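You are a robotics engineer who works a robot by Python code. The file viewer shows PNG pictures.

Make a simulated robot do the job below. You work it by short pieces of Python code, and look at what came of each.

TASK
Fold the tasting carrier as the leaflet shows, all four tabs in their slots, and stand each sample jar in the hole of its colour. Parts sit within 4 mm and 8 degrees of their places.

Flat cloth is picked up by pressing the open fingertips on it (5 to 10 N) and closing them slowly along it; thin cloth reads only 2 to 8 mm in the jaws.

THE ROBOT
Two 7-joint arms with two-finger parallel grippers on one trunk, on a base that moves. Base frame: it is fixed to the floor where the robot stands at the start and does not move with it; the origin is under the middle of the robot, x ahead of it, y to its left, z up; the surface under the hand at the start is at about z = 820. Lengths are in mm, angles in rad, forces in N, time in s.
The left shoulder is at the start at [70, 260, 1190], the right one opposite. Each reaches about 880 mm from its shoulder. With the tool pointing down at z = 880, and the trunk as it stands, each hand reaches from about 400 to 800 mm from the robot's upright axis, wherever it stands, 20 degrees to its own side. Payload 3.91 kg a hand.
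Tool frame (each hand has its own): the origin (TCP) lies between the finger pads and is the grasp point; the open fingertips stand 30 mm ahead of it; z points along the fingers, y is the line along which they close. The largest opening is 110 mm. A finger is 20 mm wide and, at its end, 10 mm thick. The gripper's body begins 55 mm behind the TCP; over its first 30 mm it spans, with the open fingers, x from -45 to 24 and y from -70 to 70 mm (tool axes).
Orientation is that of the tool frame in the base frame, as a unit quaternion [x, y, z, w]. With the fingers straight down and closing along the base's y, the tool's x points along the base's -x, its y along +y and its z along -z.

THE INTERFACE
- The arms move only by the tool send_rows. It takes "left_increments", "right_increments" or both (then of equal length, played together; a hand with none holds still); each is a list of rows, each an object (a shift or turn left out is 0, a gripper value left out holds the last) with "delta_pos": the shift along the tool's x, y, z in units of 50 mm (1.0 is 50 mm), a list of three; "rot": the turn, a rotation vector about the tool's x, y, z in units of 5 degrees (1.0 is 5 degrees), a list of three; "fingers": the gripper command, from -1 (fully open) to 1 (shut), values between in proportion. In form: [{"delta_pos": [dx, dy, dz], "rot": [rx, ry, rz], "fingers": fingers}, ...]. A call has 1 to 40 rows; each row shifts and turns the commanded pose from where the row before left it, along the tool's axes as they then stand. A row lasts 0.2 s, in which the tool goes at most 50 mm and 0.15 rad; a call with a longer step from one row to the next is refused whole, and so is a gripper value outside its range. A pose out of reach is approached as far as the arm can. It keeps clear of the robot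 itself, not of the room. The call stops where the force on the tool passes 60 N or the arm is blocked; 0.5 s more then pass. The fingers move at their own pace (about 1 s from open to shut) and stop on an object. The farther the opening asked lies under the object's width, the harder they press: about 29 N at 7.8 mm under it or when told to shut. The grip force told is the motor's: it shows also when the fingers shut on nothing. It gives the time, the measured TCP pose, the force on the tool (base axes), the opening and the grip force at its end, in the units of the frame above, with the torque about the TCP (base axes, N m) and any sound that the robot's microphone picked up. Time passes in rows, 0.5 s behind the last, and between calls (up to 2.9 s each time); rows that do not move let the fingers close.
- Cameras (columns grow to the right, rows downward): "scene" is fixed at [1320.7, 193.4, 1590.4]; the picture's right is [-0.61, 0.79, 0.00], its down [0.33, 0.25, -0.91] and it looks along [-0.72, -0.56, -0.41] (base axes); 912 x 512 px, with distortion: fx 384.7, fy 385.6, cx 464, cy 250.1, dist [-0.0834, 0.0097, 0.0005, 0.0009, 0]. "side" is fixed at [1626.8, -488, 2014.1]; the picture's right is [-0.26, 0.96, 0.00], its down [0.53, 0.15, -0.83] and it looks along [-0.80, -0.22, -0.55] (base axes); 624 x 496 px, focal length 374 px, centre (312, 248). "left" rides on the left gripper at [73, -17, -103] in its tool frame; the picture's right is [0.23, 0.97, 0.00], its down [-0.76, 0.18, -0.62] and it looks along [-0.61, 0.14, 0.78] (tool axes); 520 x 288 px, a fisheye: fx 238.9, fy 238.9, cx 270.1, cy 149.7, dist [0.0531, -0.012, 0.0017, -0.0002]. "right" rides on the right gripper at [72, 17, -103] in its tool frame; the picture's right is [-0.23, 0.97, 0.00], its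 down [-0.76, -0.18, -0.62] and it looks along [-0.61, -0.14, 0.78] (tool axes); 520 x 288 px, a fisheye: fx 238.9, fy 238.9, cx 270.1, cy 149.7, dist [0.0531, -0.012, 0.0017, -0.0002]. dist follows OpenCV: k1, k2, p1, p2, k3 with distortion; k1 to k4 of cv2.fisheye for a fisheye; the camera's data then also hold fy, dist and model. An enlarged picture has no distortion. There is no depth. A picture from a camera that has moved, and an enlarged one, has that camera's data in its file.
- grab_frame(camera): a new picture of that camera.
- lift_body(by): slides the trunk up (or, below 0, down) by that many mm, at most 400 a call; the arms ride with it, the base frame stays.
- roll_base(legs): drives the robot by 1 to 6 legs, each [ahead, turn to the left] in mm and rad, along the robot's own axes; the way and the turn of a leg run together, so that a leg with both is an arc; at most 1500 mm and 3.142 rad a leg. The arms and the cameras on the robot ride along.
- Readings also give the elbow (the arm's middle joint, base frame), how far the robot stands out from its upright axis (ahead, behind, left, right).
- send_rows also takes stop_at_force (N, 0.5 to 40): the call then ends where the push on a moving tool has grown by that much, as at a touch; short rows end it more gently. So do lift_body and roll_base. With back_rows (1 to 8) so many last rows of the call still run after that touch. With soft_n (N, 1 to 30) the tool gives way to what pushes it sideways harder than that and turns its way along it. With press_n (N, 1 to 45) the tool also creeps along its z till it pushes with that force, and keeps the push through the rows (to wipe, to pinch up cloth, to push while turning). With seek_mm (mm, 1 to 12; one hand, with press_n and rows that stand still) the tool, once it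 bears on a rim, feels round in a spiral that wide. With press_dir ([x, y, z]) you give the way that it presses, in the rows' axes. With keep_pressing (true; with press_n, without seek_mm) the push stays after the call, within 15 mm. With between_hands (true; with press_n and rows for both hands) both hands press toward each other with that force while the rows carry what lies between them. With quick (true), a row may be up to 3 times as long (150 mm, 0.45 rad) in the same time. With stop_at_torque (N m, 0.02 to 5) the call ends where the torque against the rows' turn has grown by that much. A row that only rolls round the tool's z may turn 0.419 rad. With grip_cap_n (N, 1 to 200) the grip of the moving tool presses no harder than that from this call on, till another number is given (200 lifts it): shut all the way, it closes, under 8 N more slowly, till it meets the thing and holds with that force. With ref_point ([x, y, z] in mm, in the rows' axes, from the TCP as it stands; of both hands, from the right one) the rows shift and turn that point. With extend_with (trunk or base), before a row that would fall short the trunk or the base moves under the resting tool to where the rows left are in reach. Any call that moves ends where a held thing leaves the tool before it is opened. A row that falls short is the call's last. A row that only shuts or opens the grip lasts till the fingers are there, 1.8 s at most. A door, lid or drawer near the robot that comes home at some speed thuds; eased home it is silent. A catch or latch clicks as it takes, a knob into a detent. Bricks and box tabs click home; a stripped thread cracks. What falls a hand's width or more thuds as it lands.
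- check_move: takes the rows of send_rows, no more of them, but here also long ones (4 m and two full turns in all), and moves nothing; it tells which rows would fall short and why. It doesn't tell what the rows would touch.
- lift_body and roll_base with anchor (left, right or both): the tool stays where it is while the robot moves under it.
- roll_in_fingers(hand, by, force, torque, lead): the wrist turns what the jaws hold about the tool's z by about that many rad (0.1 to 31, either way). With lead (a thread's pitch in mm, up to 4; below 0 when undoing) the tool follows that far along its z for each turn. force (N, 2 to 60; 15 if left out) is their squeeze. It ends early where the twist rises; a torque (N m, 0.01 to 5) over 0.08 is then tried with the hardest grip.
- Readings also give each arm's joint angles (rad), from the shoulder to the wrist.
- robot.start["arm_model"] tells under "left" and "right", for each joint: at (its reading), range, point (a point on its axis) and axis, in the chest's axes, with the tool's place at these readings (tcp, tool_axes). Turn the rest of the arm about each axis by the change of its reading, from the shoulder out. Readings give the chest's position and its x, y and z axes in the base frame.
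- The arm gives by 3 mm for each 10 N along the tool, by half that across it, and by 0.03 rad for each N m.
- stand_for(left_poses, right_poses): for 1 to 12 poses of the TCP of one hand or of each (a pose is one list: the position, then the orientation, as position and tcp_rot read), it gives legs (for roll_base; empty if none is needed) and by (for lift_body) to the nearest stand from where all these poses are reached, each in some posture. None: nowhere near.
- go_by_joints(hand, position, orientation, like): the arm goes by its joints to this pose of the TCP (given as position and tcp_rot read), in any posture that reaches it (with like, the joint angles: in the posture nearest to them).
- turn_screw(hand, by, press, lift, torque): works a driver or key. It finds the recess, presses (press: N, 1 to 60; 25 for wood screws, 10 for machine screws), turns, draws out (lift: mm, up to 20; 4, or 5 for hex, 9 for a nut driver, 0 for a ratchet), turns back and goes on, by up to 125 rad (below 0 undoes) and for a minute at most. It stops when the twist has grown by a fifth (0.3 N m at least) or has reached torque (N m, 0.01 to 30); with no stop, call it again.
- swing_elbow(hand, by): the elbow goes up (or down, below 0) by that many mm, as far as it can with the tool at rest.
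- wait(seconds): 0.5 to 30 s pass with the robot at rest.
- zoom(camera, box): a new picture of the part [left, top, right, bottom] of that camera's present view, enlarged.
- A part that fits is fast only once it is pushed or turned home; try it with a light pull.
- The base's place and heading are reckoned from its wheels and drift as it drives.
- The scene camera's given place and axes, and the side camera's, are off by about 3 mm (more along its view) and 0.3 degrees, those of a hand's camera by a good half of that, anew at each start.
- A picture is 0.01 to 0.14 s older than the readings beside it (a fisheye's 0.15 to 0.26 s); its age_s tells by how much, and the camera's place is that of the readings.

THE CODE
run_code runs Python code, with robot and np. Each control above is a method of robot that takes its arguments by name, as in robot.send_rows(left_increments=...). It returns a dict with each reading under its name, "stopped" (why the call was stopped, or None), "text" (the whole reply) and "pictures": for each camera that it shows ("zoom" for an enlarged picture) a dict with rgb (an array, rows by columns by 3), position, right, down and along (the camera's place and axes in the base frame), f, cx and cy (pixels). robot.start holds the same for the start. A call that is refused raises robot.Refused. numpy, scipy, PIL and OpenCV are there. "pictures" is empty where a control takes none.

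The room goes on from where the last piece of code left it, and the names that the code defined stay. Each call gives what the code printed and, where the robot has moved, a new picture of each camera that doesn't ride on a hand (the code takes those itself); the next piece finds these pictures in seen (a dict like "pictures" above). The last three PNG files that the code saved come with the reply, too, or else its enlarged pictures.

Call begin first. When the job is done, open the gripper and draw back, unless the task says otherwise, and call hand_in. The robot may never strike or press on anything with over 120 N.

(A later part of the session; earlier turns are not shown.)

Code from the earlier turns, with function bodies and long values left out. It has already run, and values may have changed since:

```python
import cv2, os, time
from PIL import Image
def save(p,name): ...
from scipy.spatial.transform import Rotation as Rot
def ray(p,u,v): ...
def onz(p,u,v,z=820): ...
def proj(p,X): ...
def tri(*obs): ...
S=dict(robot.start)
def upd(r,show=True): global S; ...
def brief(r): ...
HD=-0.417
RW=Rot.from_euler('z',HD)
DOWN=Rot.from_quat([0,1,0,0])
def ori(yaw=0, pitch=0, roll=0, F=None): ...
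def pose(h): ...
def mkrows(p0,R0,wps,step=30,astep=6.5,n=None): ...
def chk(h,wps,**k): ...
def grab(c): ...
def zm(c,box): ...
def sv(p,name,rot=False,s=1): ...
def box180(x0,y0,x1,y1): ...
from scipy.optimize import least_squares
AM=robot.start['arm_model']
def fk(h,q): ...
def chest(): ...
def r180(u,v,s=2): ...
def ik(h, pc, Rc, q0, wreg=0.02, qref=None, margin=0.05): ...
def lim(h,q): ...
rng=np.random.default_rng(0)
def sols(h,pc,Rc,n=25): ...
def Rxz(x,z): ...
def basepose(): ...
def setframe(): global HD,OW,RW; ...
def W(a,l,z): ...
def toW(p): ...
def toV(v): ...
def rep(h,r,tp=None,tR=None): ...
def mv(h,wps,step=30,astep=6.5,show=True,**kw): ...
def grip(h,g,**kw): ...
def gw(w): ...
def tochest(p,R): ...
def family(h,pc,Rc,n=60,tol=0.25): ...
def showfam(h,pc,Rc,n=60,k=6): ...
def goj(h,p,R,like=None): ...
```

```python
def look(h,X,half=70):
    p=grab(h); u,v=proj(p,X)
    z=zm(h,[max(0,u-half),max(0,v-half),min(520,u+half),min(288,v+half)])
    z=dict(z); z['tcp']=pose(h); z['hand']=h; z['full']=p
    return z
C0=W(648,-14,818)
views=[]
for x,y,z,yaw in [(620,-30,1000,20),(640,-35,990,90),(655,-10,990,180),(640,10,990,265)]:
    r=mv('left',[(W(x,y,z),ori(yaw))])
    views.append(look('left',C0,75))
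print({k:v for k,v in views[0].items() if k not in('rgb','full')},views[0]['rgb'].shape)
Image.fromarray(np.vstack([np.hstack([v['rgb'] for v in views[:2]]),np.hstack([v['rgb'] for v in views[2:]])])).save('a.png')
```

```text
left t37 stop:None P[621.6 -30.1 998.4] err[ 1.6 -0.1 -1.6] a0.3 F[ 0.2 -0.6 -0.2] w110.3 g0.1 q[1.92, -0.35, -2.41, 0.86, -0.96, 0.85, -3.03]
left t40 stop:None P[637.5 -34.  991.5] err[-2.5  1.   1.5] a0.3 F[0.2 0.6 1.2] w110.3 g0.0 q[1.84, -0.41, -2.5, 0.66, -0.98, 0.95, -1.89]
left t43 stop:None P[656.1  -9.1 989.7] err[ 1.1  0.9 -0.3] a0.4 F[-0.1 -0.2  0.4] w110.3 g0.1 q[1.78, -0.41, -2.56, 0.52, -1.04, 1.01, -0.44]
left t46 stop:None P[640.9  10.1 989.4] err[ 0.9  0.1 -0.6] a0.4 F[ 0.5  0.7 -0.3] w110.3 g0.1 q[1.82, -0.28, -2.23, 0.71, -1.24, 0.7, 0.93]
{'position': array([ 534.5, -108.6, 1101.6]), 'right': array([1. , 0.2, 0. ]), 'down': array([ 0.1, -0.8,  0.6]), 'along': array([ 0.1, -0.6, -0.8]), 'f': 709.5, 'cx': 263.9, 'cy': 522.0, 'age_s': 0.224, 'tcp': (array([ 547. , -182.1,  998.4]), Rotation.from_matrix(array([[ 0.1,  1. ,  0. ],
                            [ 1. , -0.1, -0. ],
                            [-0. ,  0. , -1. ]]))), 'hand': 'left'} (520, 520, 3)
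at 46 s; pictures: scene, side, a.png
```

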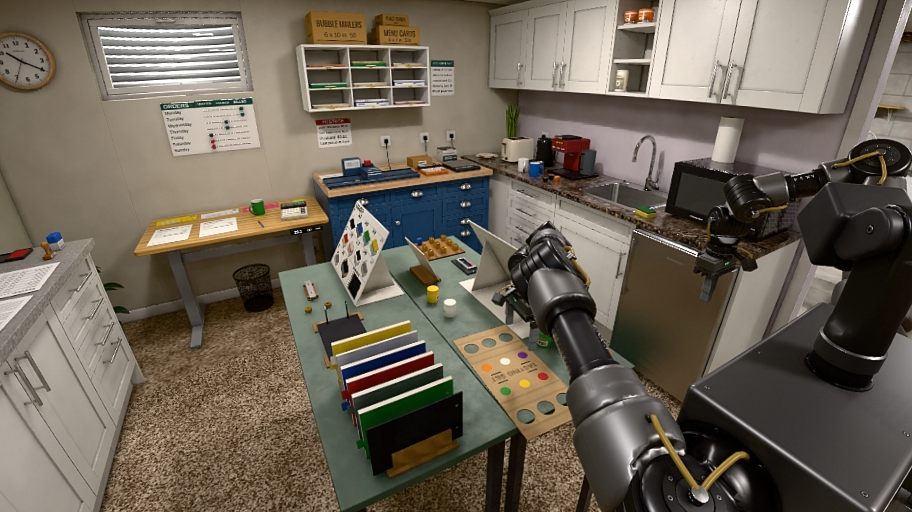

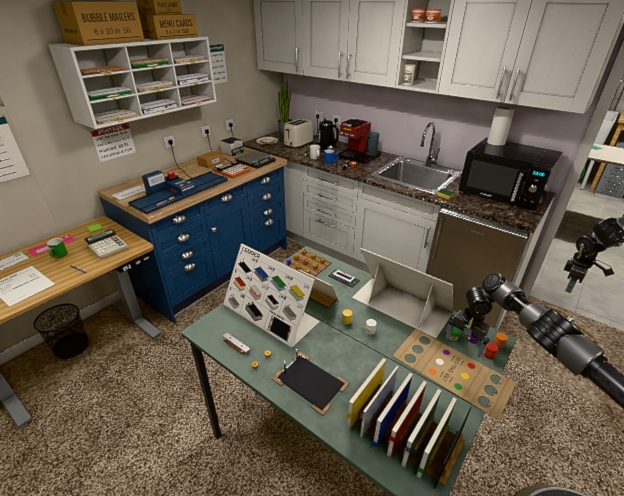

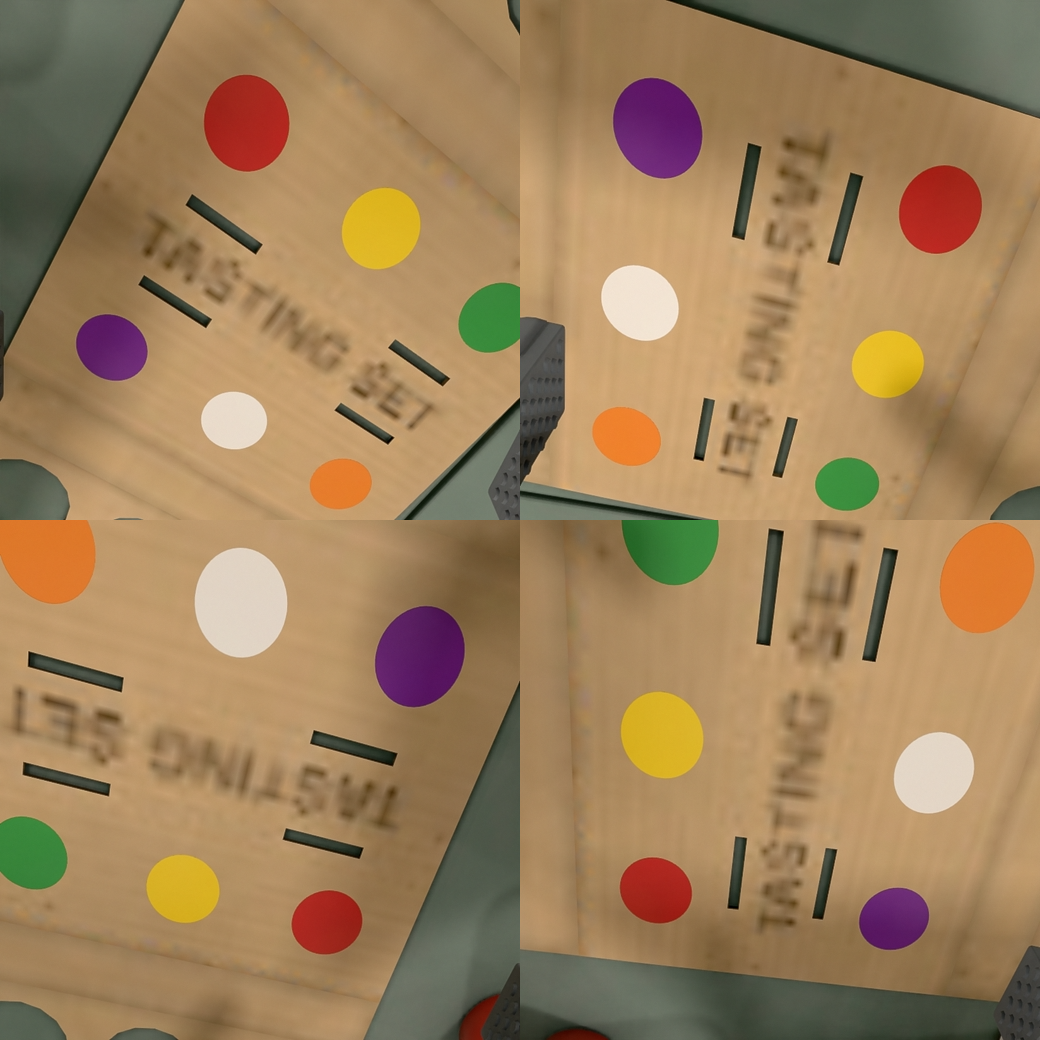

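```python
from scipy import ndimage as ndi
np.set_printoptions(precision=2,suppress=True)
def cmask(rgb,name):
    hsv=cv2.cvtColor(np.asarray(rgb).astype('uint8'),cv2.COLOR_RGB2HSV).astype(float); H,Sa,V=hsv[...,0]*2,hsv[...,1]/255,hsv[...,2]/255
    if name=='red': return ((H<12)|(H>345))&(Sa>0.6)
    if name=='yellow': return (H>41)&(H<62)&(Sa>0.62)
    if name=='green': return (H>95)&(H<150)&(Sa>0.42)
    if name=='purple': return (H>265)&(H<320)&(Sa>0.45)
    if name=='orange': return (H>15)&(H<33)&(Sa>0.66)
    if name=='white': return (Sa<0.27)&(V>0.65)
def dots(v,z=820,names=('red','yellow','green','purple','white','orange'),amin=500,amax=1200):
    out={}
    for n in names:
        m=ndi.binary_opening(cmask(v['rgb'],n),iterations=2); m=ndi.binary_fill_holes(m)
        cs,_=cv2.findContours(m.astype('uint8'),cv2.RETR_EXTERNAL,cv2.CHAIN_APPROX_NONE)
        for c in sorted(cs,key=lambda c:-len(c)):
            c=c[:,0,:].astype(float); Hh,Ww=m.shape
            ok=(c[:,0]>3)&(c[:,0]<Ww-4)&(c[:,1]>3)&(c[:,1]<Hh-4)
            if len(c)<30 or ok.mean()<0.6: continue
            P=np.array([onz(v,*q,z) for q in c[ok][::2]])[:,:2]
            A=np.c_[2*P,np.ones(len(P))]; s=np.linalg.lstsq(A,(P**2).sum(1),rcond=None)[0]; rad=np.sqrt(s[2]+s[0]**2+s[1]**2)
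            res=np.std(np.linalg.norm(P-s[:2],axis=1))
            if 13<rad<19 and res<0.6:
                X=np.array([s[0],s[1],z]); out[n]=(proj(v,X),X,rad); break
    return out
obs=[]
for i,v in enumerate(views):
    d=dots(v)
    print(i,{n:(toW(x[1])[:2].round(1).tolist(),round(x[2],1)) for n,x in d.items()})
    obs+= [(i,n,x[0]) for n,x in d.items()]
def corr(v,c):
    p,R=v['tcp']; dR=R*Rot.from_rotvec(c[3:6])*R.inv(); w=dict(v)
    w['position']=np.array(v['position'])+R.apply(c[:3])
    for k in('right','down','along'): w[k]=dR.apply(v[k])
    return w
SG={'red':(-1,-1),'yellow':(-1,0),'green':(-1,1),'purple':(1,-1),'white':(1,0),'orange':(1,1)}
def dotpos(x,n):
    a,b=SG[n]; c,s=np.cos(x[3]),np.sin(x[3]); u,w=a*x[4],b*x[5]
    return W(x[0]+c*u-s*w,x[1]+s*u+c*w,x[2])
def f(x):
    r=[]; vs=[corr(v,x[6:12]) for v in views]
    for i,n,uv in obs: r+=list(proj(vs[i],dotpos(x,n))-uv)
    return np.r_[r,x[6:9]/2,x[9:12]/0.003]
s=least_squares(f,np.r_[648,-14,820,0,51,62,np.zeros(6)],x_scale=[1,1,1,.01,1,1,1,1,1,.003,.003,.003])
print(s.x[:6],np.degrees(s.x[3]),s.x[6:9],np.degrees(s.x[9:12]),np.std(s.fun[:-6])); print(s.fun[:-6].reshape(-1,2).T)
```

```text
0 {'red': ([601.7, -50.7], np.float64(14.6)), 'yellow': ([603.4, 11.2], np.float64(15.0)), 'green': ([605.2, 73.3], np.float64(14.5)), 'purple': ([704.0, -53.5], np.float64(14.6)), 'white': ([705.8, 8.6], np.float64(14.8)), 'orange': ([707.5, 70.8], np.float64(14.8))}
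1 {'red': ([599.3, -50.3], np.float64(14.6)), 'yellow': ([601.1, 11.7], np.float64(14.9)), 'green': ([603.0, 73.6], np.float64(14.4)), 'purple': ([701.2, -53.3], np.float64(14.6)), 'white': ([703.1, 8.7], np.float64(14.8)), 'orange': ([704.9, 70.7], np.float64(14.7))}
2 {'red': ([598.7, -55.0], np.float64(14.5)), 'yellow': ([599.7, 6.9], np.float64(14.9)), 'green': ([600.9, 68.8], np.float64(14.5)), 'purple': ([700.6, -56.8], np.float64(14.6)), 'white': ([701.7, 5.1], np.float64(14.8))}
3 {'red': ([601.7, -55.9], np.float64(14.5)), 'yellow': ([601.4, 6.1], np.float64(14.9)), 'green': ([601.1, 68.0], np.float64(14.6)), 'purple': ([703.6, -55.3], np.float64(14.4)), 'white': ([703.3, 6.7], np.float64(14.8)), 'orange': ([702.9, 68.6], np.float64(14.8))}
[651.92   7.38 828.66  -0.01  49.38  60.09] -0.6155623261921161 [-1.6   0.09 -0.13] [ 0.11  0.11 -0.21] 2.440933402683155
[[-3.07 -1.14  0.73  0.83  1.56  2.33 -0.45  1.51  3.3  -1.88  0.85  2.76
  -2.03 -2.6  -3.02 -3.4  -4.13 -1.59  1.7   5.73 -2.09  0.59  4.22]
 [-0.62 -2.21 -3.37  0.57 -0.84 -1.85 -3.39 -1.68 -0.59  0.99  1.47  1.79
  -0.01  0.04  0.45 -0.95 -0.55 -0.97 -1.24 -1.73  3.46  4.54  6.17]]
at 46 s; pictures: none, as the robot has not moved
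```

```python
r=upd(robot.wait(seconds=1),False); rep('left',r)
v=look('left',C0,75); d=dots(v)
print({n:(toW(x[1])[:2].round(1).tolist()) for n,x in d.items()})
print(v['position'],views[3]['position'],v['right'],views[3]['right'])
print(np.degrees((v['tcp'][1]*views[3]['tcp'][1].inv()).as_rotvec()))
for w in views+[v]:
    p,R=w['tcp']; print(R.inv().apply(w['position']-p), np.round(R.inv().apply(w['right']),4).tolist(), np.round(R.inv().apply(w['along']),4).tolist())
```

```text
left t47 stop:None P[640.81   9.77 989.5 ] F[-0.4   0.15  0.6 ] w110.3 g0.1 q[1.82, -0.28, -2.23, 0.7, -1.24, 0.7, 0.93]
{'red': [600.8, -55.1], 'yellow': [602.7, 6.6], 'green': [604.6, 68.2], 'purple': [702.3, -58.2], 'white': [704.2, 3.6], 'orange': [706.1, 65.3]}
[ 646.4 -235.3 1091.7] [ 647.6 -234.9 1092.6] [-0.28 -0.96  0.01] [-0.28 -0.96  0.01]
[ 0.03  0.11 -0.22]
[  72.15  -17.36 -103.45] [0.2272, 0.9738, -0.0003] [-0.6058, 0.1415, 0.7829]
[  72.37  -18.4  -103.01] [0.2275, 0.9738, 0.0008] [-0.606, 0.141, 0.7828]
[  73.11  -16.11 -102.51] [0.2252, 0.9743, -0.0019] [-0.6059, 0.1417, 0.7829]
[  72.11  -18.31 -103.05] [0.2268, 0.9739, 0.0001] [-0.608, 0.1414, 0.7813]
[  71.35  -17.58 -102.19] [0.2271, 0.9738, -0.0001] [-0.6068, 0.1416, 0.7822]
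at 47 s; pictures: scene, side, 070_zoom.png
```

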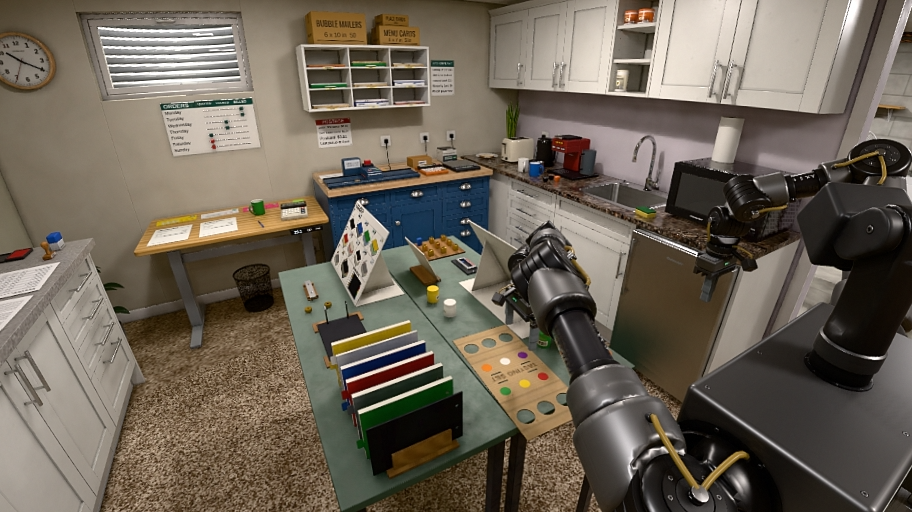

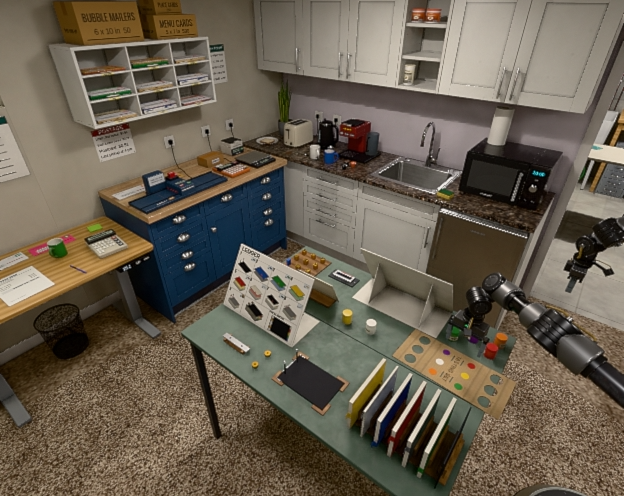

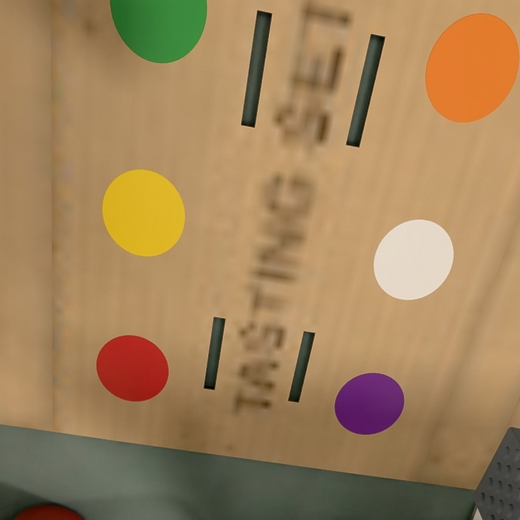

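```python
def settle(t=0.7): return upd(robot.wait(seconds=t),False)
C0=W(652,7,820)
views=[v]
for x,y,z,yaw in [(640,0,990,180),(640,-20,960,135),(640,-15,990,90),(620,0,1000,30)]:
    r=mv('left',[(W(x,y,z),ori(yaw))],show=False); settle()
    views.append(look('left',C0,80))
obs=[]
for i,v in enumerate(views):
    d=dots(v)
    print(i,{n:(toW(x[1])[:2].round(1).tolist()) for n,x in d.items()})
    obs+= [(i,n,x[0]) for n,x in d.items()]
s=least_squares(f,np.r_[648,-14,820,0,51,62,np.zeros(6)],x_scale=[1,1,1,.01,1,1,1,1,1,.003,.003,.003])
print(s.x[:6],np.degrees(s.x[3]),s.x[6:9],np.degrees(s.x[9:12]),np.std(s.fun[:-6])); print(s.fun[:-6].reshape(-1,2).T)
sv(views[-1]['full'],'a.png',True,2)
```

```text
0 {'red': [600.8, -55.1], 'yellow': [602.7, 6.6], 'green': [604.6, 68.2], 'purple': [702.3, -58.2], 'white': [704.2, 3.6], 'orange': [706.1, 65.3]}
1 {'red': [598.6, -54.1], 'yellow': [600.4, 7.4], 'green': [602.2, 69.1], 'purple': [699.9, -57.2], 'white': [701.7, 4.3], 'orange': [703.5, 65.9]}
2 {'red': [598.1, -51.3], 'yellow': [600.0, 10.8], 'green': [601.9, 72.9], 'purple': [700.1, -54.4], 'white': [702.1, 7.7], 'orange': [704.0, 69.9]}
3 {'red': [598.0, -50.1], 'yellow': [599.9, 11.8], 'green': [601.8, 73.8], 'purple': [699.9, -53.2], 'white': [701.9, 8.8], 'orange': [703.7, 70.7]}
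4 {'red': [601.8, -51.3], 'yellow': [603.6, 10.6], 'green': [605.4, 72.5], 'purple': [703.7, -54.3], 'white': [705.6, 7.6], 'orange': [707.3, 69.5]}
[651.83   6.95 834.37  -0.03  47.95  58.21] -1.5081751847704752 [-3.77  0.75  0.69] [ 0.26  0.25 -0.18] 0.9680978724710249
[[ 0.44  0.47  0.28  0.94  0.8   0.62 -0.45 -0.88 -0.82 -0.6  -1.2  -1.21
   1.3   1.22  1.17  0.96  1.39  1.73 -2.04 -1.54 -1.04 -1.44 -1.01 -0.9
   0.52 -0.27 -0.62  1.24  0.43 -0.11]
 [ 0.26  0.01 -0.34  0.52  0.2   0.12  0.73  0.3   0.03 -0.69 -0.8  -0.83
   1.68  1.6   1.62  1.22  1.28  1.01 -1.1  -1.12 -0.92 -0.95 -1.4  -1.4
   0.52 -0.03 -0.15 -0.58 -0.72 -0.47]]
at 59 s; pictures: scene, side, a.png
```

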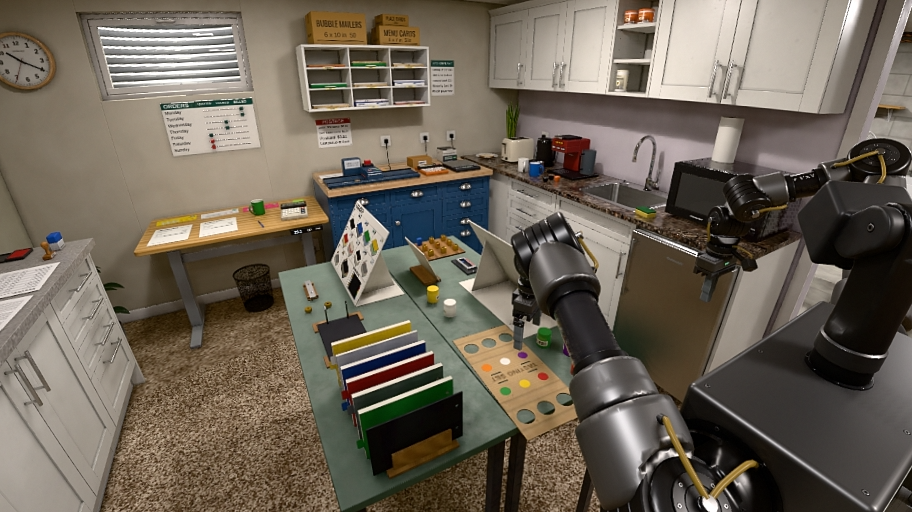

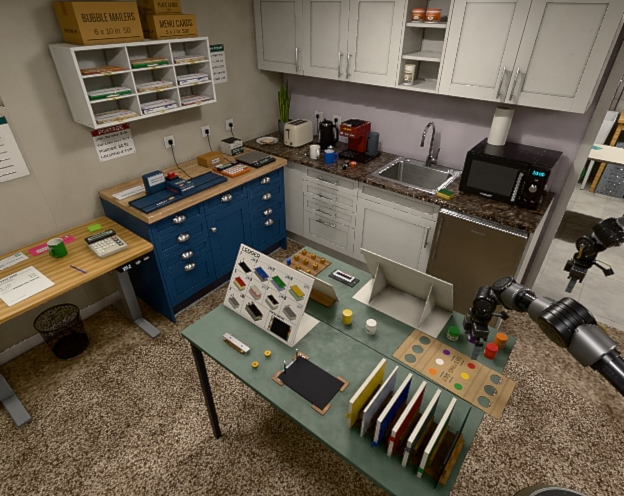

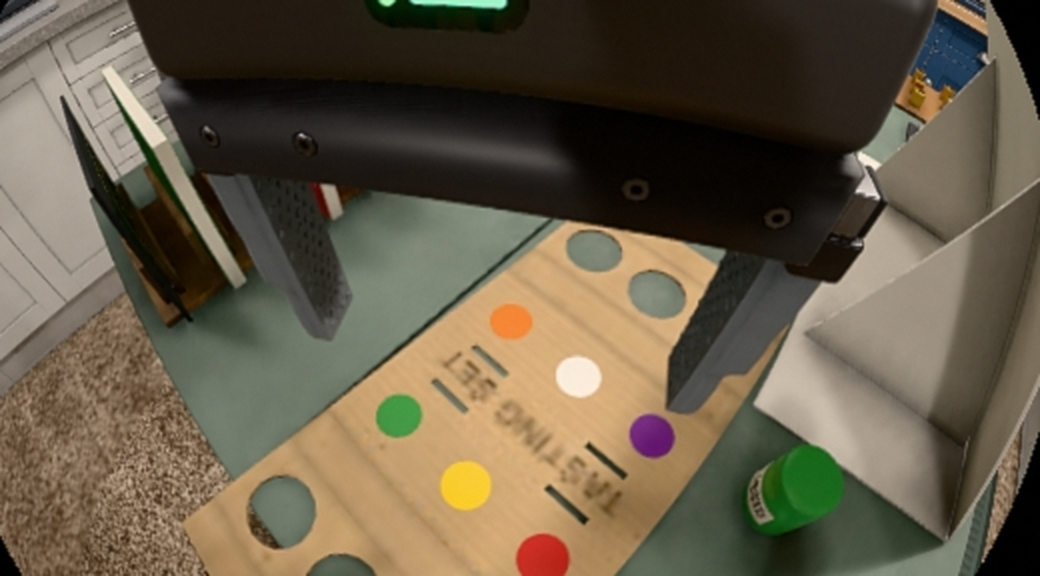

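```python
mv('left',[(W(652,7,900),ori(90)),(W(652,7,866),ori(90))]); settle(); 
vlow=look('left',W(652,7,820),100)
r=mv('left',[(W(652,7,842),ori(90))],step=1.5,stop_at_force=2.5)
r=settle(); rep('left',r)
print(r['text'])
```

```text
left t62 stop:None P[651.39   6.97 864.1 ] err[-0.61 -0.03 -1.9 ] a0.5 F[-1.79  0.07  0.5 ] w110.3 g0.1 q[1.56, -0.38, -2.57, 0.47, -0.95, 0.84, -2.0]
left t66 stop:stopped in row 10 (left hand): the force on the tool changed by as much as was asked; the commanded pose now lies on the row's line, as far along as the tool got P[651.72   6.24 853.3 ] err[-0.28 -0.76 11.3 ] a0.2 F[ 0.67 -0.03 -0.4 ] w110.2 g0.0 q[1.5, -0.4, -2.57, 0.39, -0.98, 0.83, -2.05]
    ["stopped in row 10 (left hand): the force on the tool changed by as much as was asked; the commanded pose now lies on the row's line, as far along as the tool got"]
left t66 stop:None P[651.81   6.28 853.3 ] F[-0.71  0.12  0.5 ] w110.3 g0.2 q[1.5, -0.4, -2.57, 0.39, -0.98, 0.83, -2.05]
clock: 66.3
left_position: [567.8, -224.6, 853.3]
left_tcp_rot: [0.211, 0.977, 0.0, -0.001]
left_wrist_force: [0.4, 0.6, 0.5]
left_mean force: [-0.13, 0.29, 0.45]
left_moment: [0.05, 0.01, -0.05]
left_grip_width: 110.3
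left_grasp_force: 0.2
left_joint angles: [1.499, -0.398, -2.567, 0.389, -0.983, 0.827, -2.054]
left_elbow: [752.6, -41.4, 1159.6]
right_position: [285.0, 167.1, 1098.2]
right_tcp_rot: [0.841, 0.54, -0.001, 0.001]
right_wrist_force: [-0.2, -0.2, 0.0]
right_mean force: [0.25, 0.17, 0.16]
right_moment: [0.0, -0.01, -0.04]
right_grip_width: 0.4
right_grasp_force: 22.5
right_joint angles: [-0.414, 2.344, 0.389, 2.15, -1.031, 0.483, 2.608]
right_elbow: [268.1, 396.3, 1449.4]
trunk travel left (down, up): [-722.0, 218.0]
robot x, y, heading: [831.9, 374.2, -1.989]
stands out: [722.0, 284.0, 334.0, 606.0]
chest position: [831.3, 372.7, 1209.6]
chest axes: [[-0.4102, -0.912, -0.0001], [0.912, -0.4102, 0.0003], [-0.0003, 0.0, 1.0]]
at 66 s; pictures: scene, side, 092_zoom.png
```

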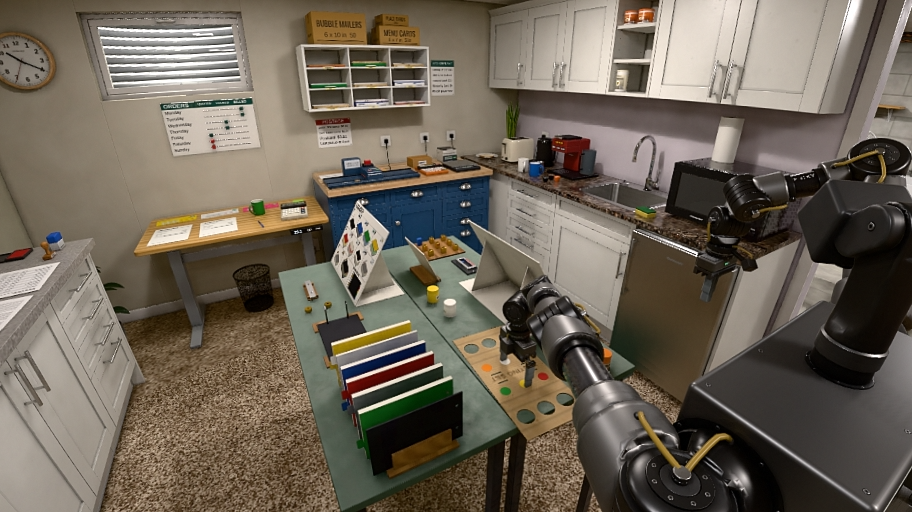

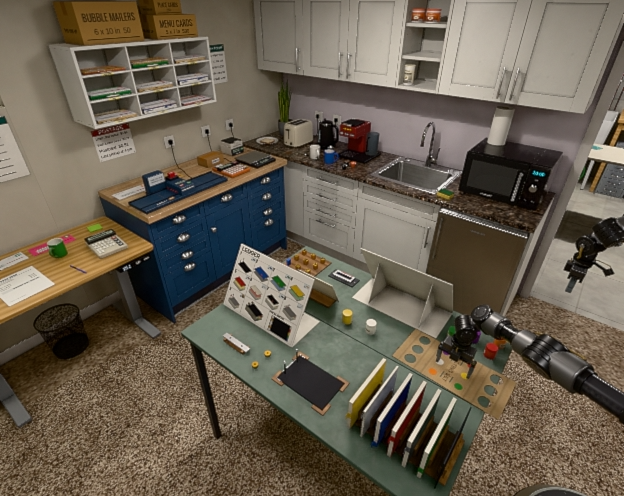

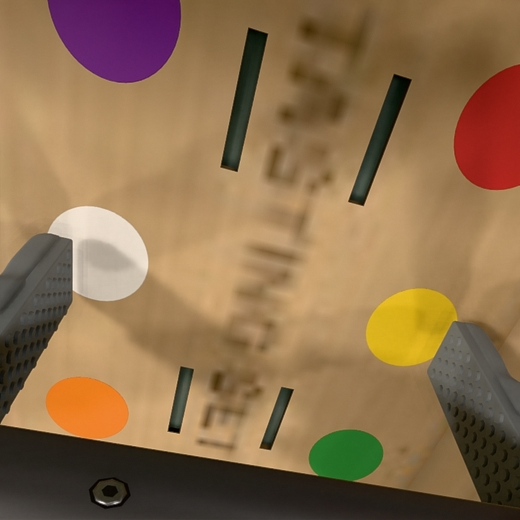

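```python
def rel(h,d,n=1,hold=0,**kw):
    R=pose(h)[1]; v=(R.inv().apply(RW.apply(np.array(d,float)))/50/n).tolist()
    return upd(robot.send_rows(**{h+'_increments':[{'delta_pos':v}]*n+[{}]*hold},**kw),False)
def mf(h,t=0.7):
    r=settle(t); return toV(r[h+'_mean force'])
for i in range(6):
    rel('left',[0,0,-1]); F=mf('left'); print(toW(pose('left')[0]),F)
    if F[2]>7: break
vt=look('left',W(652,7,820),100)
rel('left',[0,0,40],3)
```

```text
[652.01   6.81 853.3 ] [-0.73 -0.13  2.16]
[650.84   7.71 852.8 ] [ 0.98 -1.37  4.28]
[650.79   7.57 852.8 ] [0.97 0.93 6.4 ]
[650.66   7.62 852.8 ] [ 2.62 -0.25  8.26]
at 72 s; pictures: scene, side, 105_zoom.png
```

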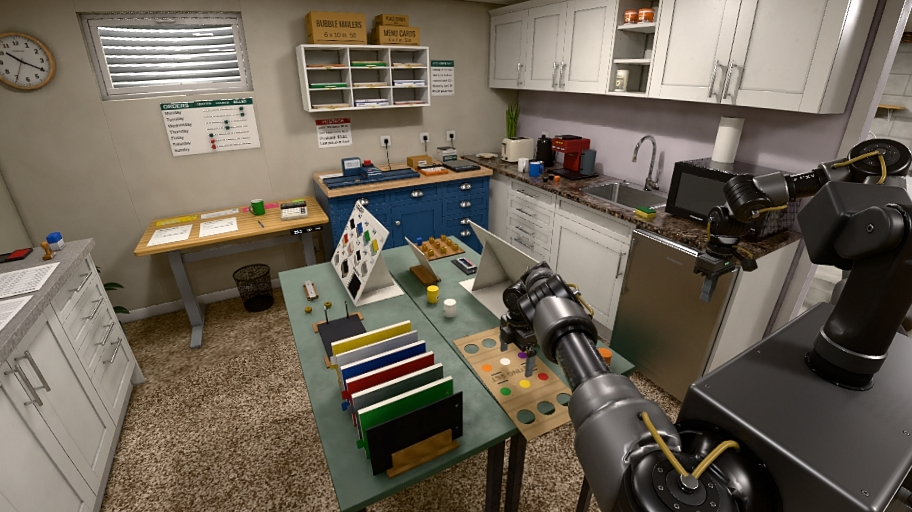

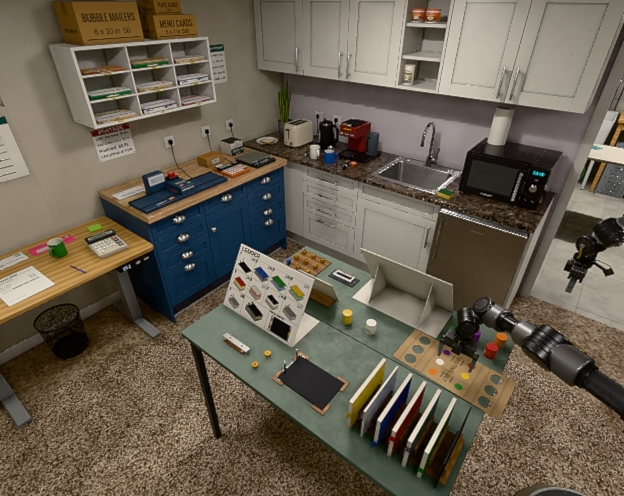

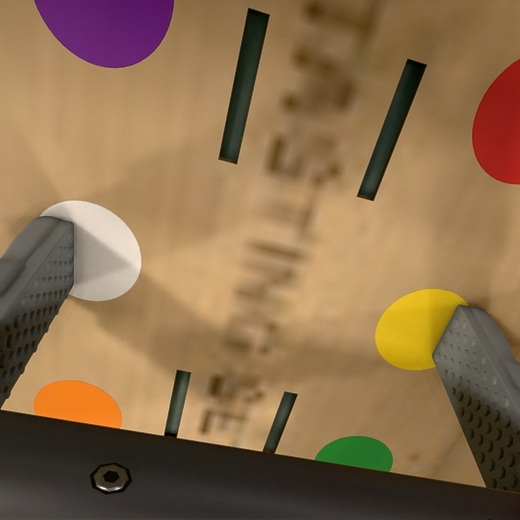

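```python
views+= [vlow]
obs=[]
for i,v in enumerate(views):
    d=dots(v,822.5)
    print(i,{n:(toW(x[1])[:2].round(1).tolist()) for n,x in d.items()})
    obs+= [(i,n,x[0]) for n,x in d.items()]
s=least_squares(f,np.r_[648,-14,820,0,51,62,np.zeros(6)],x_scale=[1,1,1,.01,1,1,1,1,1,.003,.003,.003])
print(s.x[:6],np.degrees(s.x[3]),s.x[6:9],np.degrees(s.x[9:12]),np.std(s.fun[:-6]))
s=least_squares(lambda x:np.r_[f(x),(x[2]-822.8)*20],s.x,x_scale=[1,1,1,.01,1,1,1,1,1,.003,.003,.003])
print(s.x[:6],np.degrees(s.x[3]),s.x[6:9],np.degrees(s.x[9:12]),np.std(s.fun[:-7]))
CAL={'left':s.x[6:12].copy(),'right':np.zeros(6)}; X0=s.x[:6].copy()
mv('left',[(W(600,0,960),ori(90)),(W(530,-10,960),ori(90))]); settle()
vw=look('left',W(520,10,822),110)
def rect(v,x0,x1,y0,y1,z,k=4):
    # picture with +x up, +y left
    xs=np.arange(x1,x0,-1/k); ys=np.arange(y1,y0,-1/k); Y,X=np.meshgrid(ys,xs)
    P=RW.apply(np.c_[X.ravel(),Y.ravel(),np.full(X.size,z)])+OW-v['position']
    c=np.c_[P@v['right'],P@v['down'],P@v['along']]
    if v.get('model')=='fisheye':
        r=np.hypot(c[:,0],c[:,1]); t=np.arctan2(r,c[:,2]); kk=v['dist']; td=t*(1+kk[0]*t**2+kk[1]*t**4+kk[2]*t**6+kk[3]*t**8)
        u=v['cx']+v['f']*td*c[:,0]/r; w=v['cy']+v['f']*td*c[:,1]/r
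    else: u=v['cx']+v['f']*c[:,0]/c[:,2]; w=v['cy']+v['f']*c[:,1]/c[:,2]
    return cv2.remap(np.asarray(v['rgb']).astype('uint8'),u.reshape(X.shape).astype('f4'),w.reshape(X.shape).astype('f4'),cv2.INTER_CUBIC)
def gridded(im,x1,y1,k=4,st=20):
    im=im.copy(); H,Wd=im.shape[:2]
    for x in np.arange(np.floor(x1/st)*st,x1-H/k,-st):
        r=int(round((x1-x)*k)); cv2.line(im,(0,r),(14,r),(255,255,0),1); cv2.putText(im,'%d'%x,(16,r+4),0,0.4,(255,255,0),1)
    for y in np.arange(np.floor(y1/st)*st,y1-Wd/k,-st):
        c=int(round((y1-y)*k)); cv2.line(im,(c,0),(c,14),(255,255,0),1); cv2.putText(im,'%d'%y,(c-12,26),0,0.4,(255,255,0),1)
    return im
Image.fromarray(gridded(rect(corr(vw,CAL['left']),420,680,-120,130,822.8),680,130)).save('a.png')
```

```text
0 {'red': [601.1, -53.8], 'yellow': [602.9, 7.3], 'green': [604.8, 68.3], 'purple': [701.6, -56.9], 'white': [703.5, 4.3], 'orange': [705.3, 65.5]}
1 {'red': [599.6, -53.5], 'yellow': [601.4, 7.5], 'green': [603.2, 68.6], 'purple': [700.0, -56.6], 'white': [701.8, 4.4], 'orange': [703.6, 65.5]}
2 {'red': [599.2, -51.3], 'yellow': [601.0, 10.1], 'green': [602.9, 71.5], 'purple': [700.2, -54.4], 'white': [702.1, 7.1], 'orange': [704.0, 68.5]}
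3 {'red': [598.6, -50.5], 'yellow': [600.4, 10.9], 'green': [602.3, 72.3], 'purple': [699.5, -53.5], 'white': [701.4, 7.9], 'orange': [703.3, 69.3]}
4 {'red': [601.5, -51.2], 'yellow': [603.3, 10.1], 'green': [605.0, 71.4], 'purple': [702.5, -54.2], 'white': [704.3, 7.1], 'orange': [706.0, 68.5]}
5 {'green': [603.3, 69.9], 'purple': [699.7, -54.3], 'orange': [703.3, 67.1]}
[652.63   7.46 822.13  -0.03  50.34  61.04] -1.574807369841889 [ 0.05 -1.49  0.19] [-0.08  0.27 -0.16] 1.4034320607825241
[652.62   7.46 822.8   -0.03  50.32  61.01] -1.575786134346898 [ 0.02 -1.47 -0.37] [-0.08  0.27 -0.16] 1.4040584475900324
left t74 stop:None P[527.6  -10.35 962.3 ] err[-2.4  -0.35  2.3 ] a0.2 F[-0.55  0.74  0.7 ] w110.2 g0.0 q[1.85, -0.09, -2.0, 1.42, -1.17, 0.34, -1.62]
at 75 s; pictures: scene, side, a.png
```

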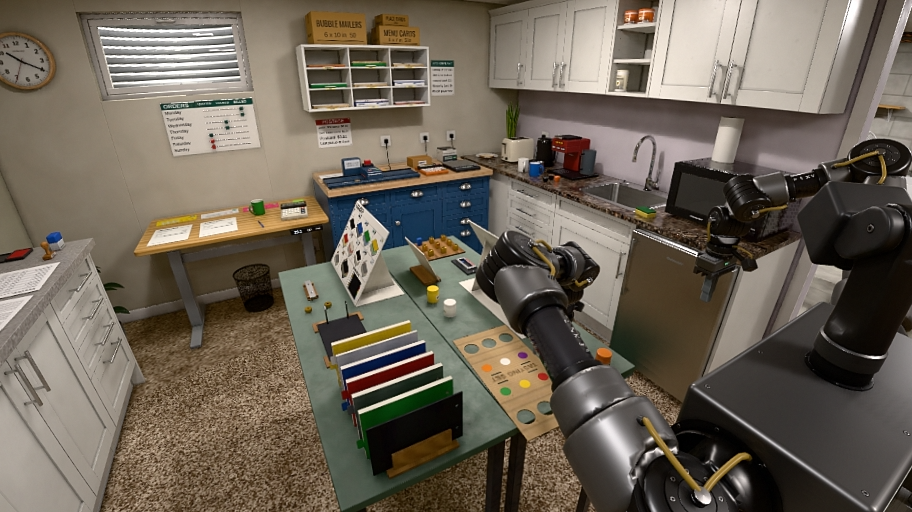

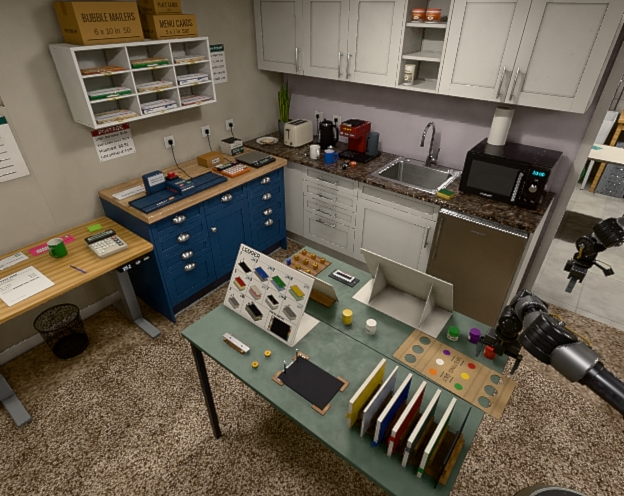

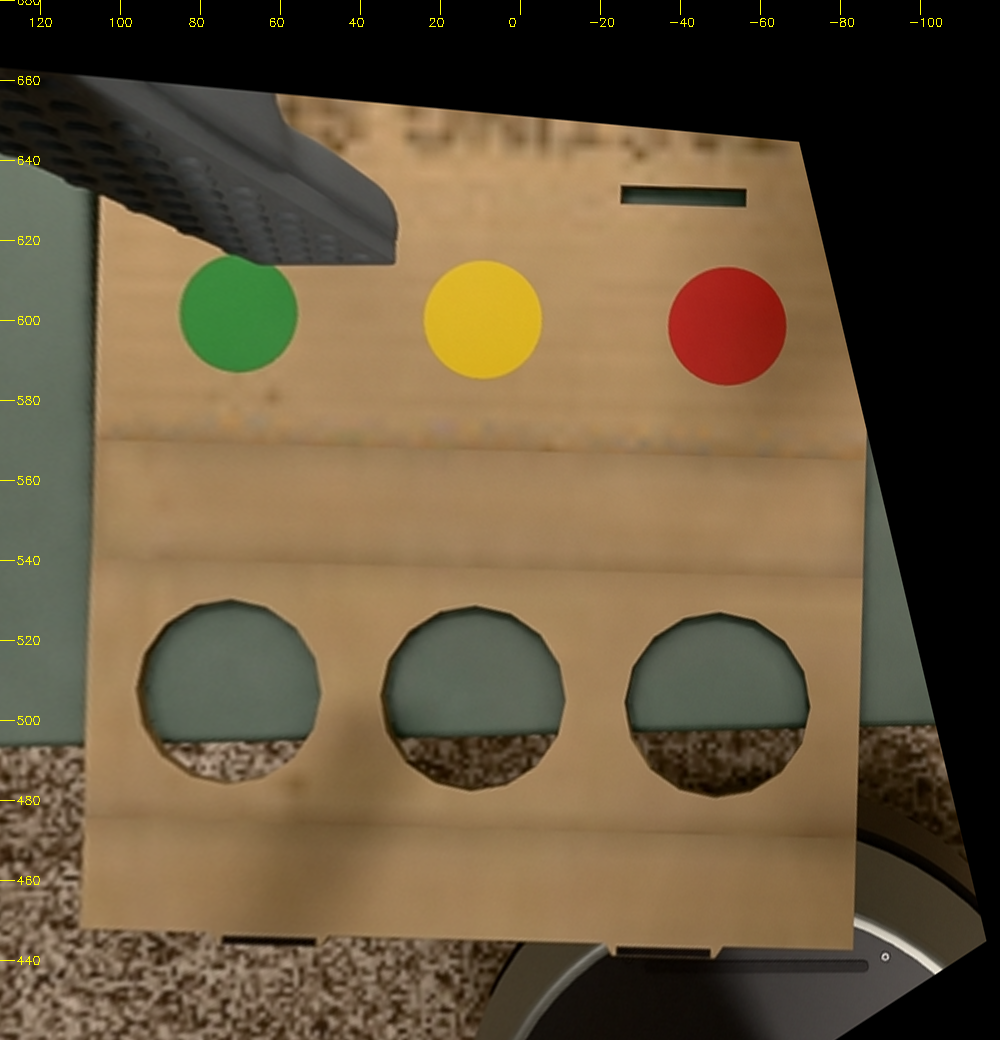

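```python
mv('left',[(W(455,-40,900),ori(90))]); settle()
va=look('left',W(443,-37,822),30); sv(va,'a.png',False,2)
mv('left',[(W(440,-20,890),ori(35))]); settle()
vb=look('left',W(443,-50,822),40); sv(vb,'b.png',True,2)
```

```text
left t76 stop:None P[457.13 -40.18 899.4 ] err[ 2.13 -0.18 -0.6 ] a0.2 F[0.05 0.13 0.7 ] w110.2 g0.1 q[1.74, -0.15, -1.97, 1.59, -1.14, 0.15, -1.4]
left t79 stop:None P[438.45 -18.88 889.9 ] err[-1.55  1.12 -0.1 ] a0.4 F[-0.11 -0.49  0.2 ] w110.2 g0.1 q[1.8, -0.13, -2.09, 1.74, -1.0, 0.13, -2.25]
at 80 s; pictures: scene, side, a.png, b.png
```

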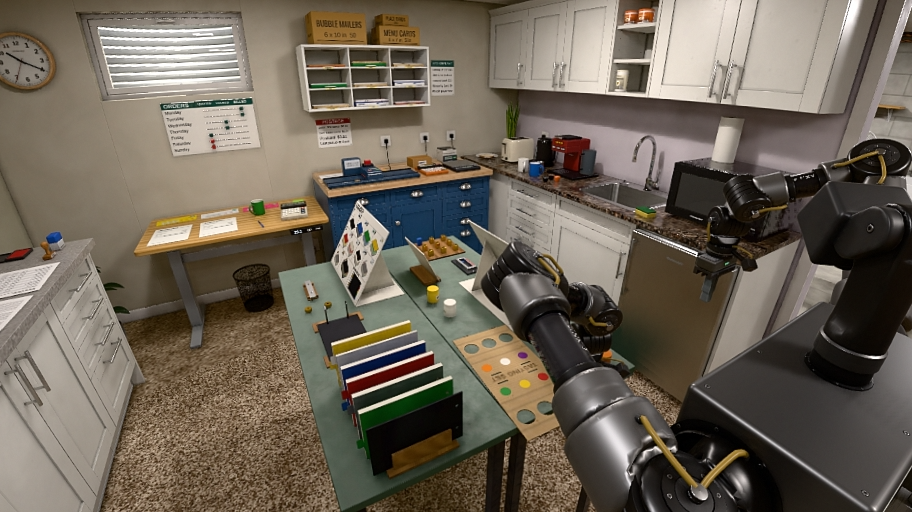

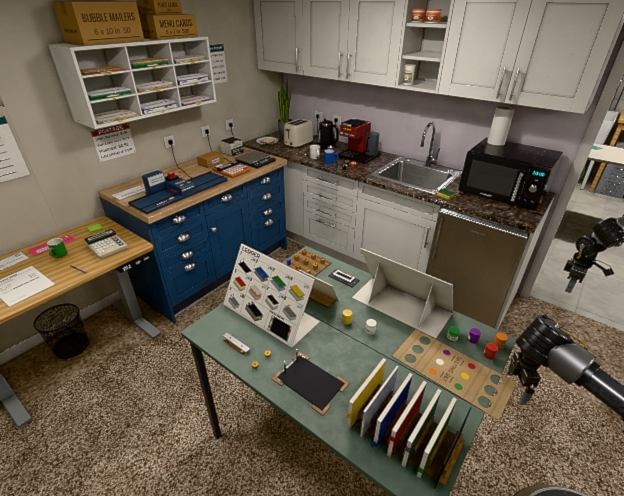

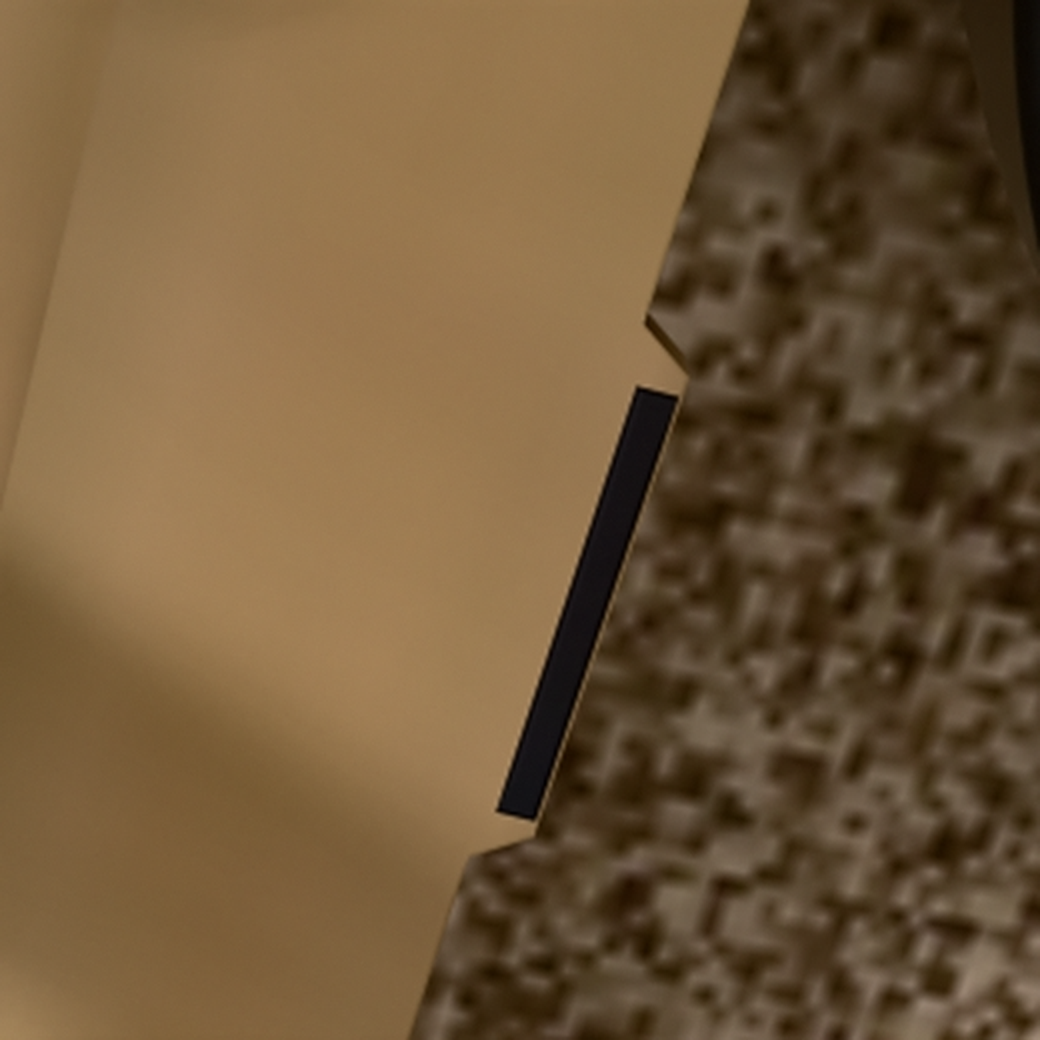

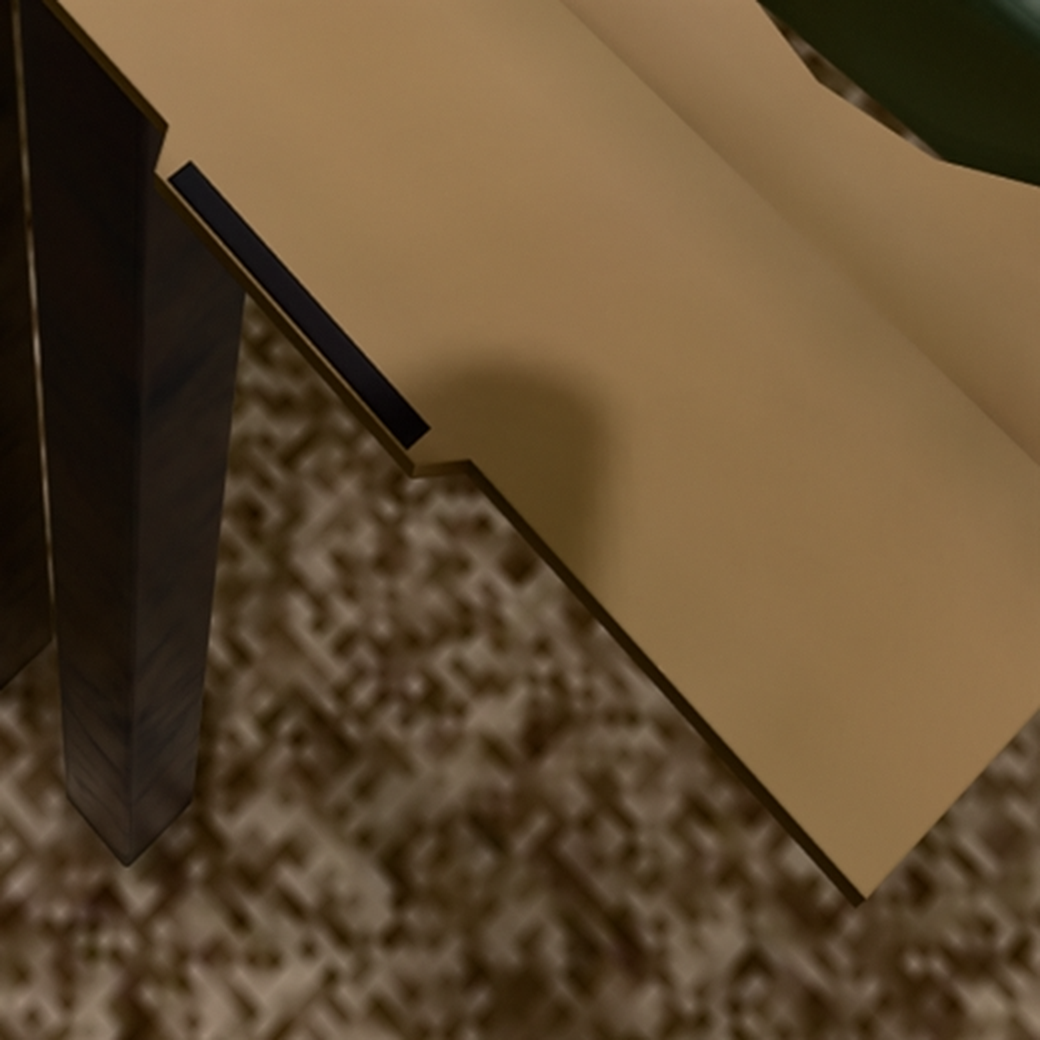

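```python
mv('left',[(W(420,0,1000),ori(60)),(W(450,200,1080),ori(90))])
grip('right',-1)
showfam('right',*tochest(W(540,-200,990),ori(0)),k=3)
print(chk('right',[(W(540,-200,990),ori(0))])['text'])
```

```text
left t83 stop:None P[ 451.44  199.15 1079.  ] err[ 1.44 -0.85 -1.  ] a0.4 F[ 0.51  0.34 -0.3 ] w110.2 g0.0 q[2.2, 0.5, -2.0, 2.11, -1.19, 0.41, -1.57]
right t84 stop:None P[ 410.64 -411.88 1098.4 ] F[0.  0.  0.2] w109.6 g0.1 q[-0.42, 2.34, 0.39, 2.15, -1.03, 0.48, 2.61]
   right [1.94, 0.41, -2.06, 1.73, -1.19, 0.28, 2.86] elb [ 408.25 -386.41  117.25] minlim 0.14
   right [1.78, 0.46, -1.77, 1.69, -1.44, 0.17, 2.8] elb [ 416.13 -400.47   67.7 ] minlim 0.02
right hand would fall short: row 8, 9, 10 (row 8: joint 1, 2 at its end (1 is at the shoulder); short by 8.0 mm and 0.0 rad; another posture of the arm reaches the last pose; with extend_with the robot looks for a place from which the rows are in reach)
at 84 s; pictures: scene, side
```

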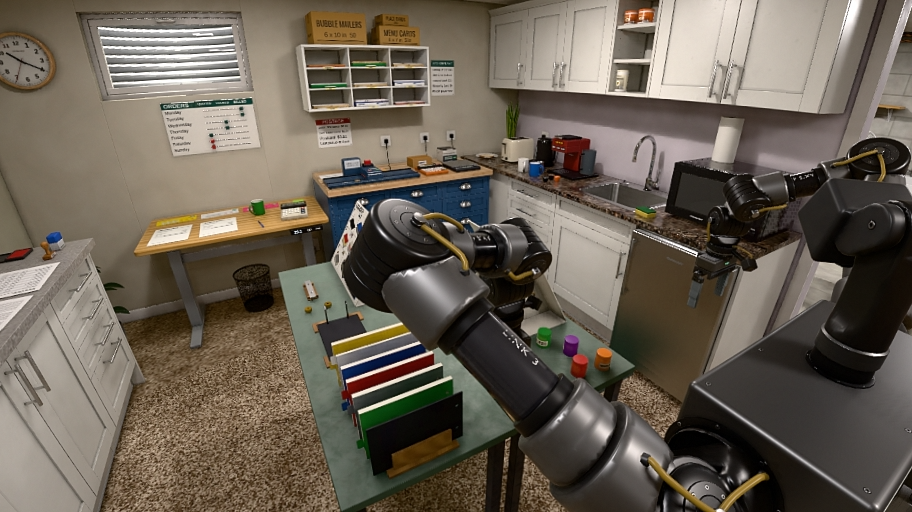

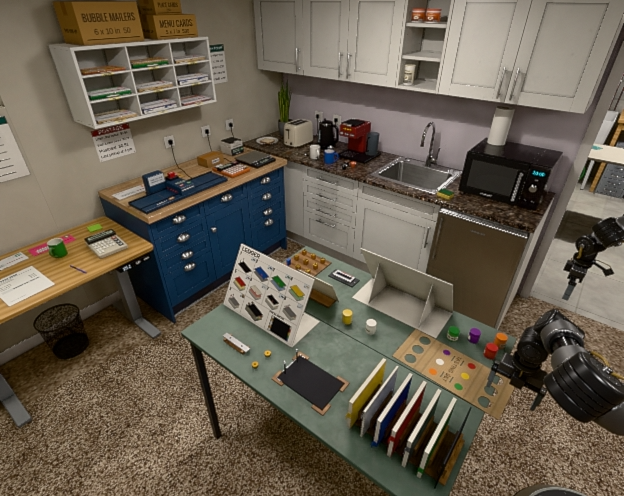

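```python
goj('right',W(450,-280,1080),ori(20),like=[2.15,0.6,-2.0,2.1,-1.2,0.4,2.6])
mv('right',[(W(560,-200,990),ori(20))]); settle()
vj=look('right',W(620,-190,840),110); sv(vj['full'],'a.png',True,2); sv(vj,'b.png',True,2)
```

```text
Traceback (most recent call last):
  File "code32", line 2, in <module>
    goj('right',W(450,-280,1080),ori(20),like=[2.15,0.6,-2.0,2.1,-1.2,0.4,2.6])
    ~~~^^^^^^^^^^^^^^^^^^^^^^^^^^^^^^^^^^^^^^^^^^^^^^^^^^^^^^^^^^^^^^^^^^^^^^^^
  File "code22", line 4, in goj
    r=upd(robot.go_by_joints(hand=h,position=[float(x) for x in p],orientation=R.as_quat().tolist(),**kw),False); rep(h,r,p,R); return r
          ~~~~~~~~~~~~~~~~~~^^^^^^^^^^^^^^^^^^^^^^^^^^^^^^^^^^^^^^^^^^^^^^^^^^^^^^^^^^^^^^^^^^^^^^^^^^^^^
Refused: it found no way there; nothing moved
at 84 s; pictures: scene, side
```

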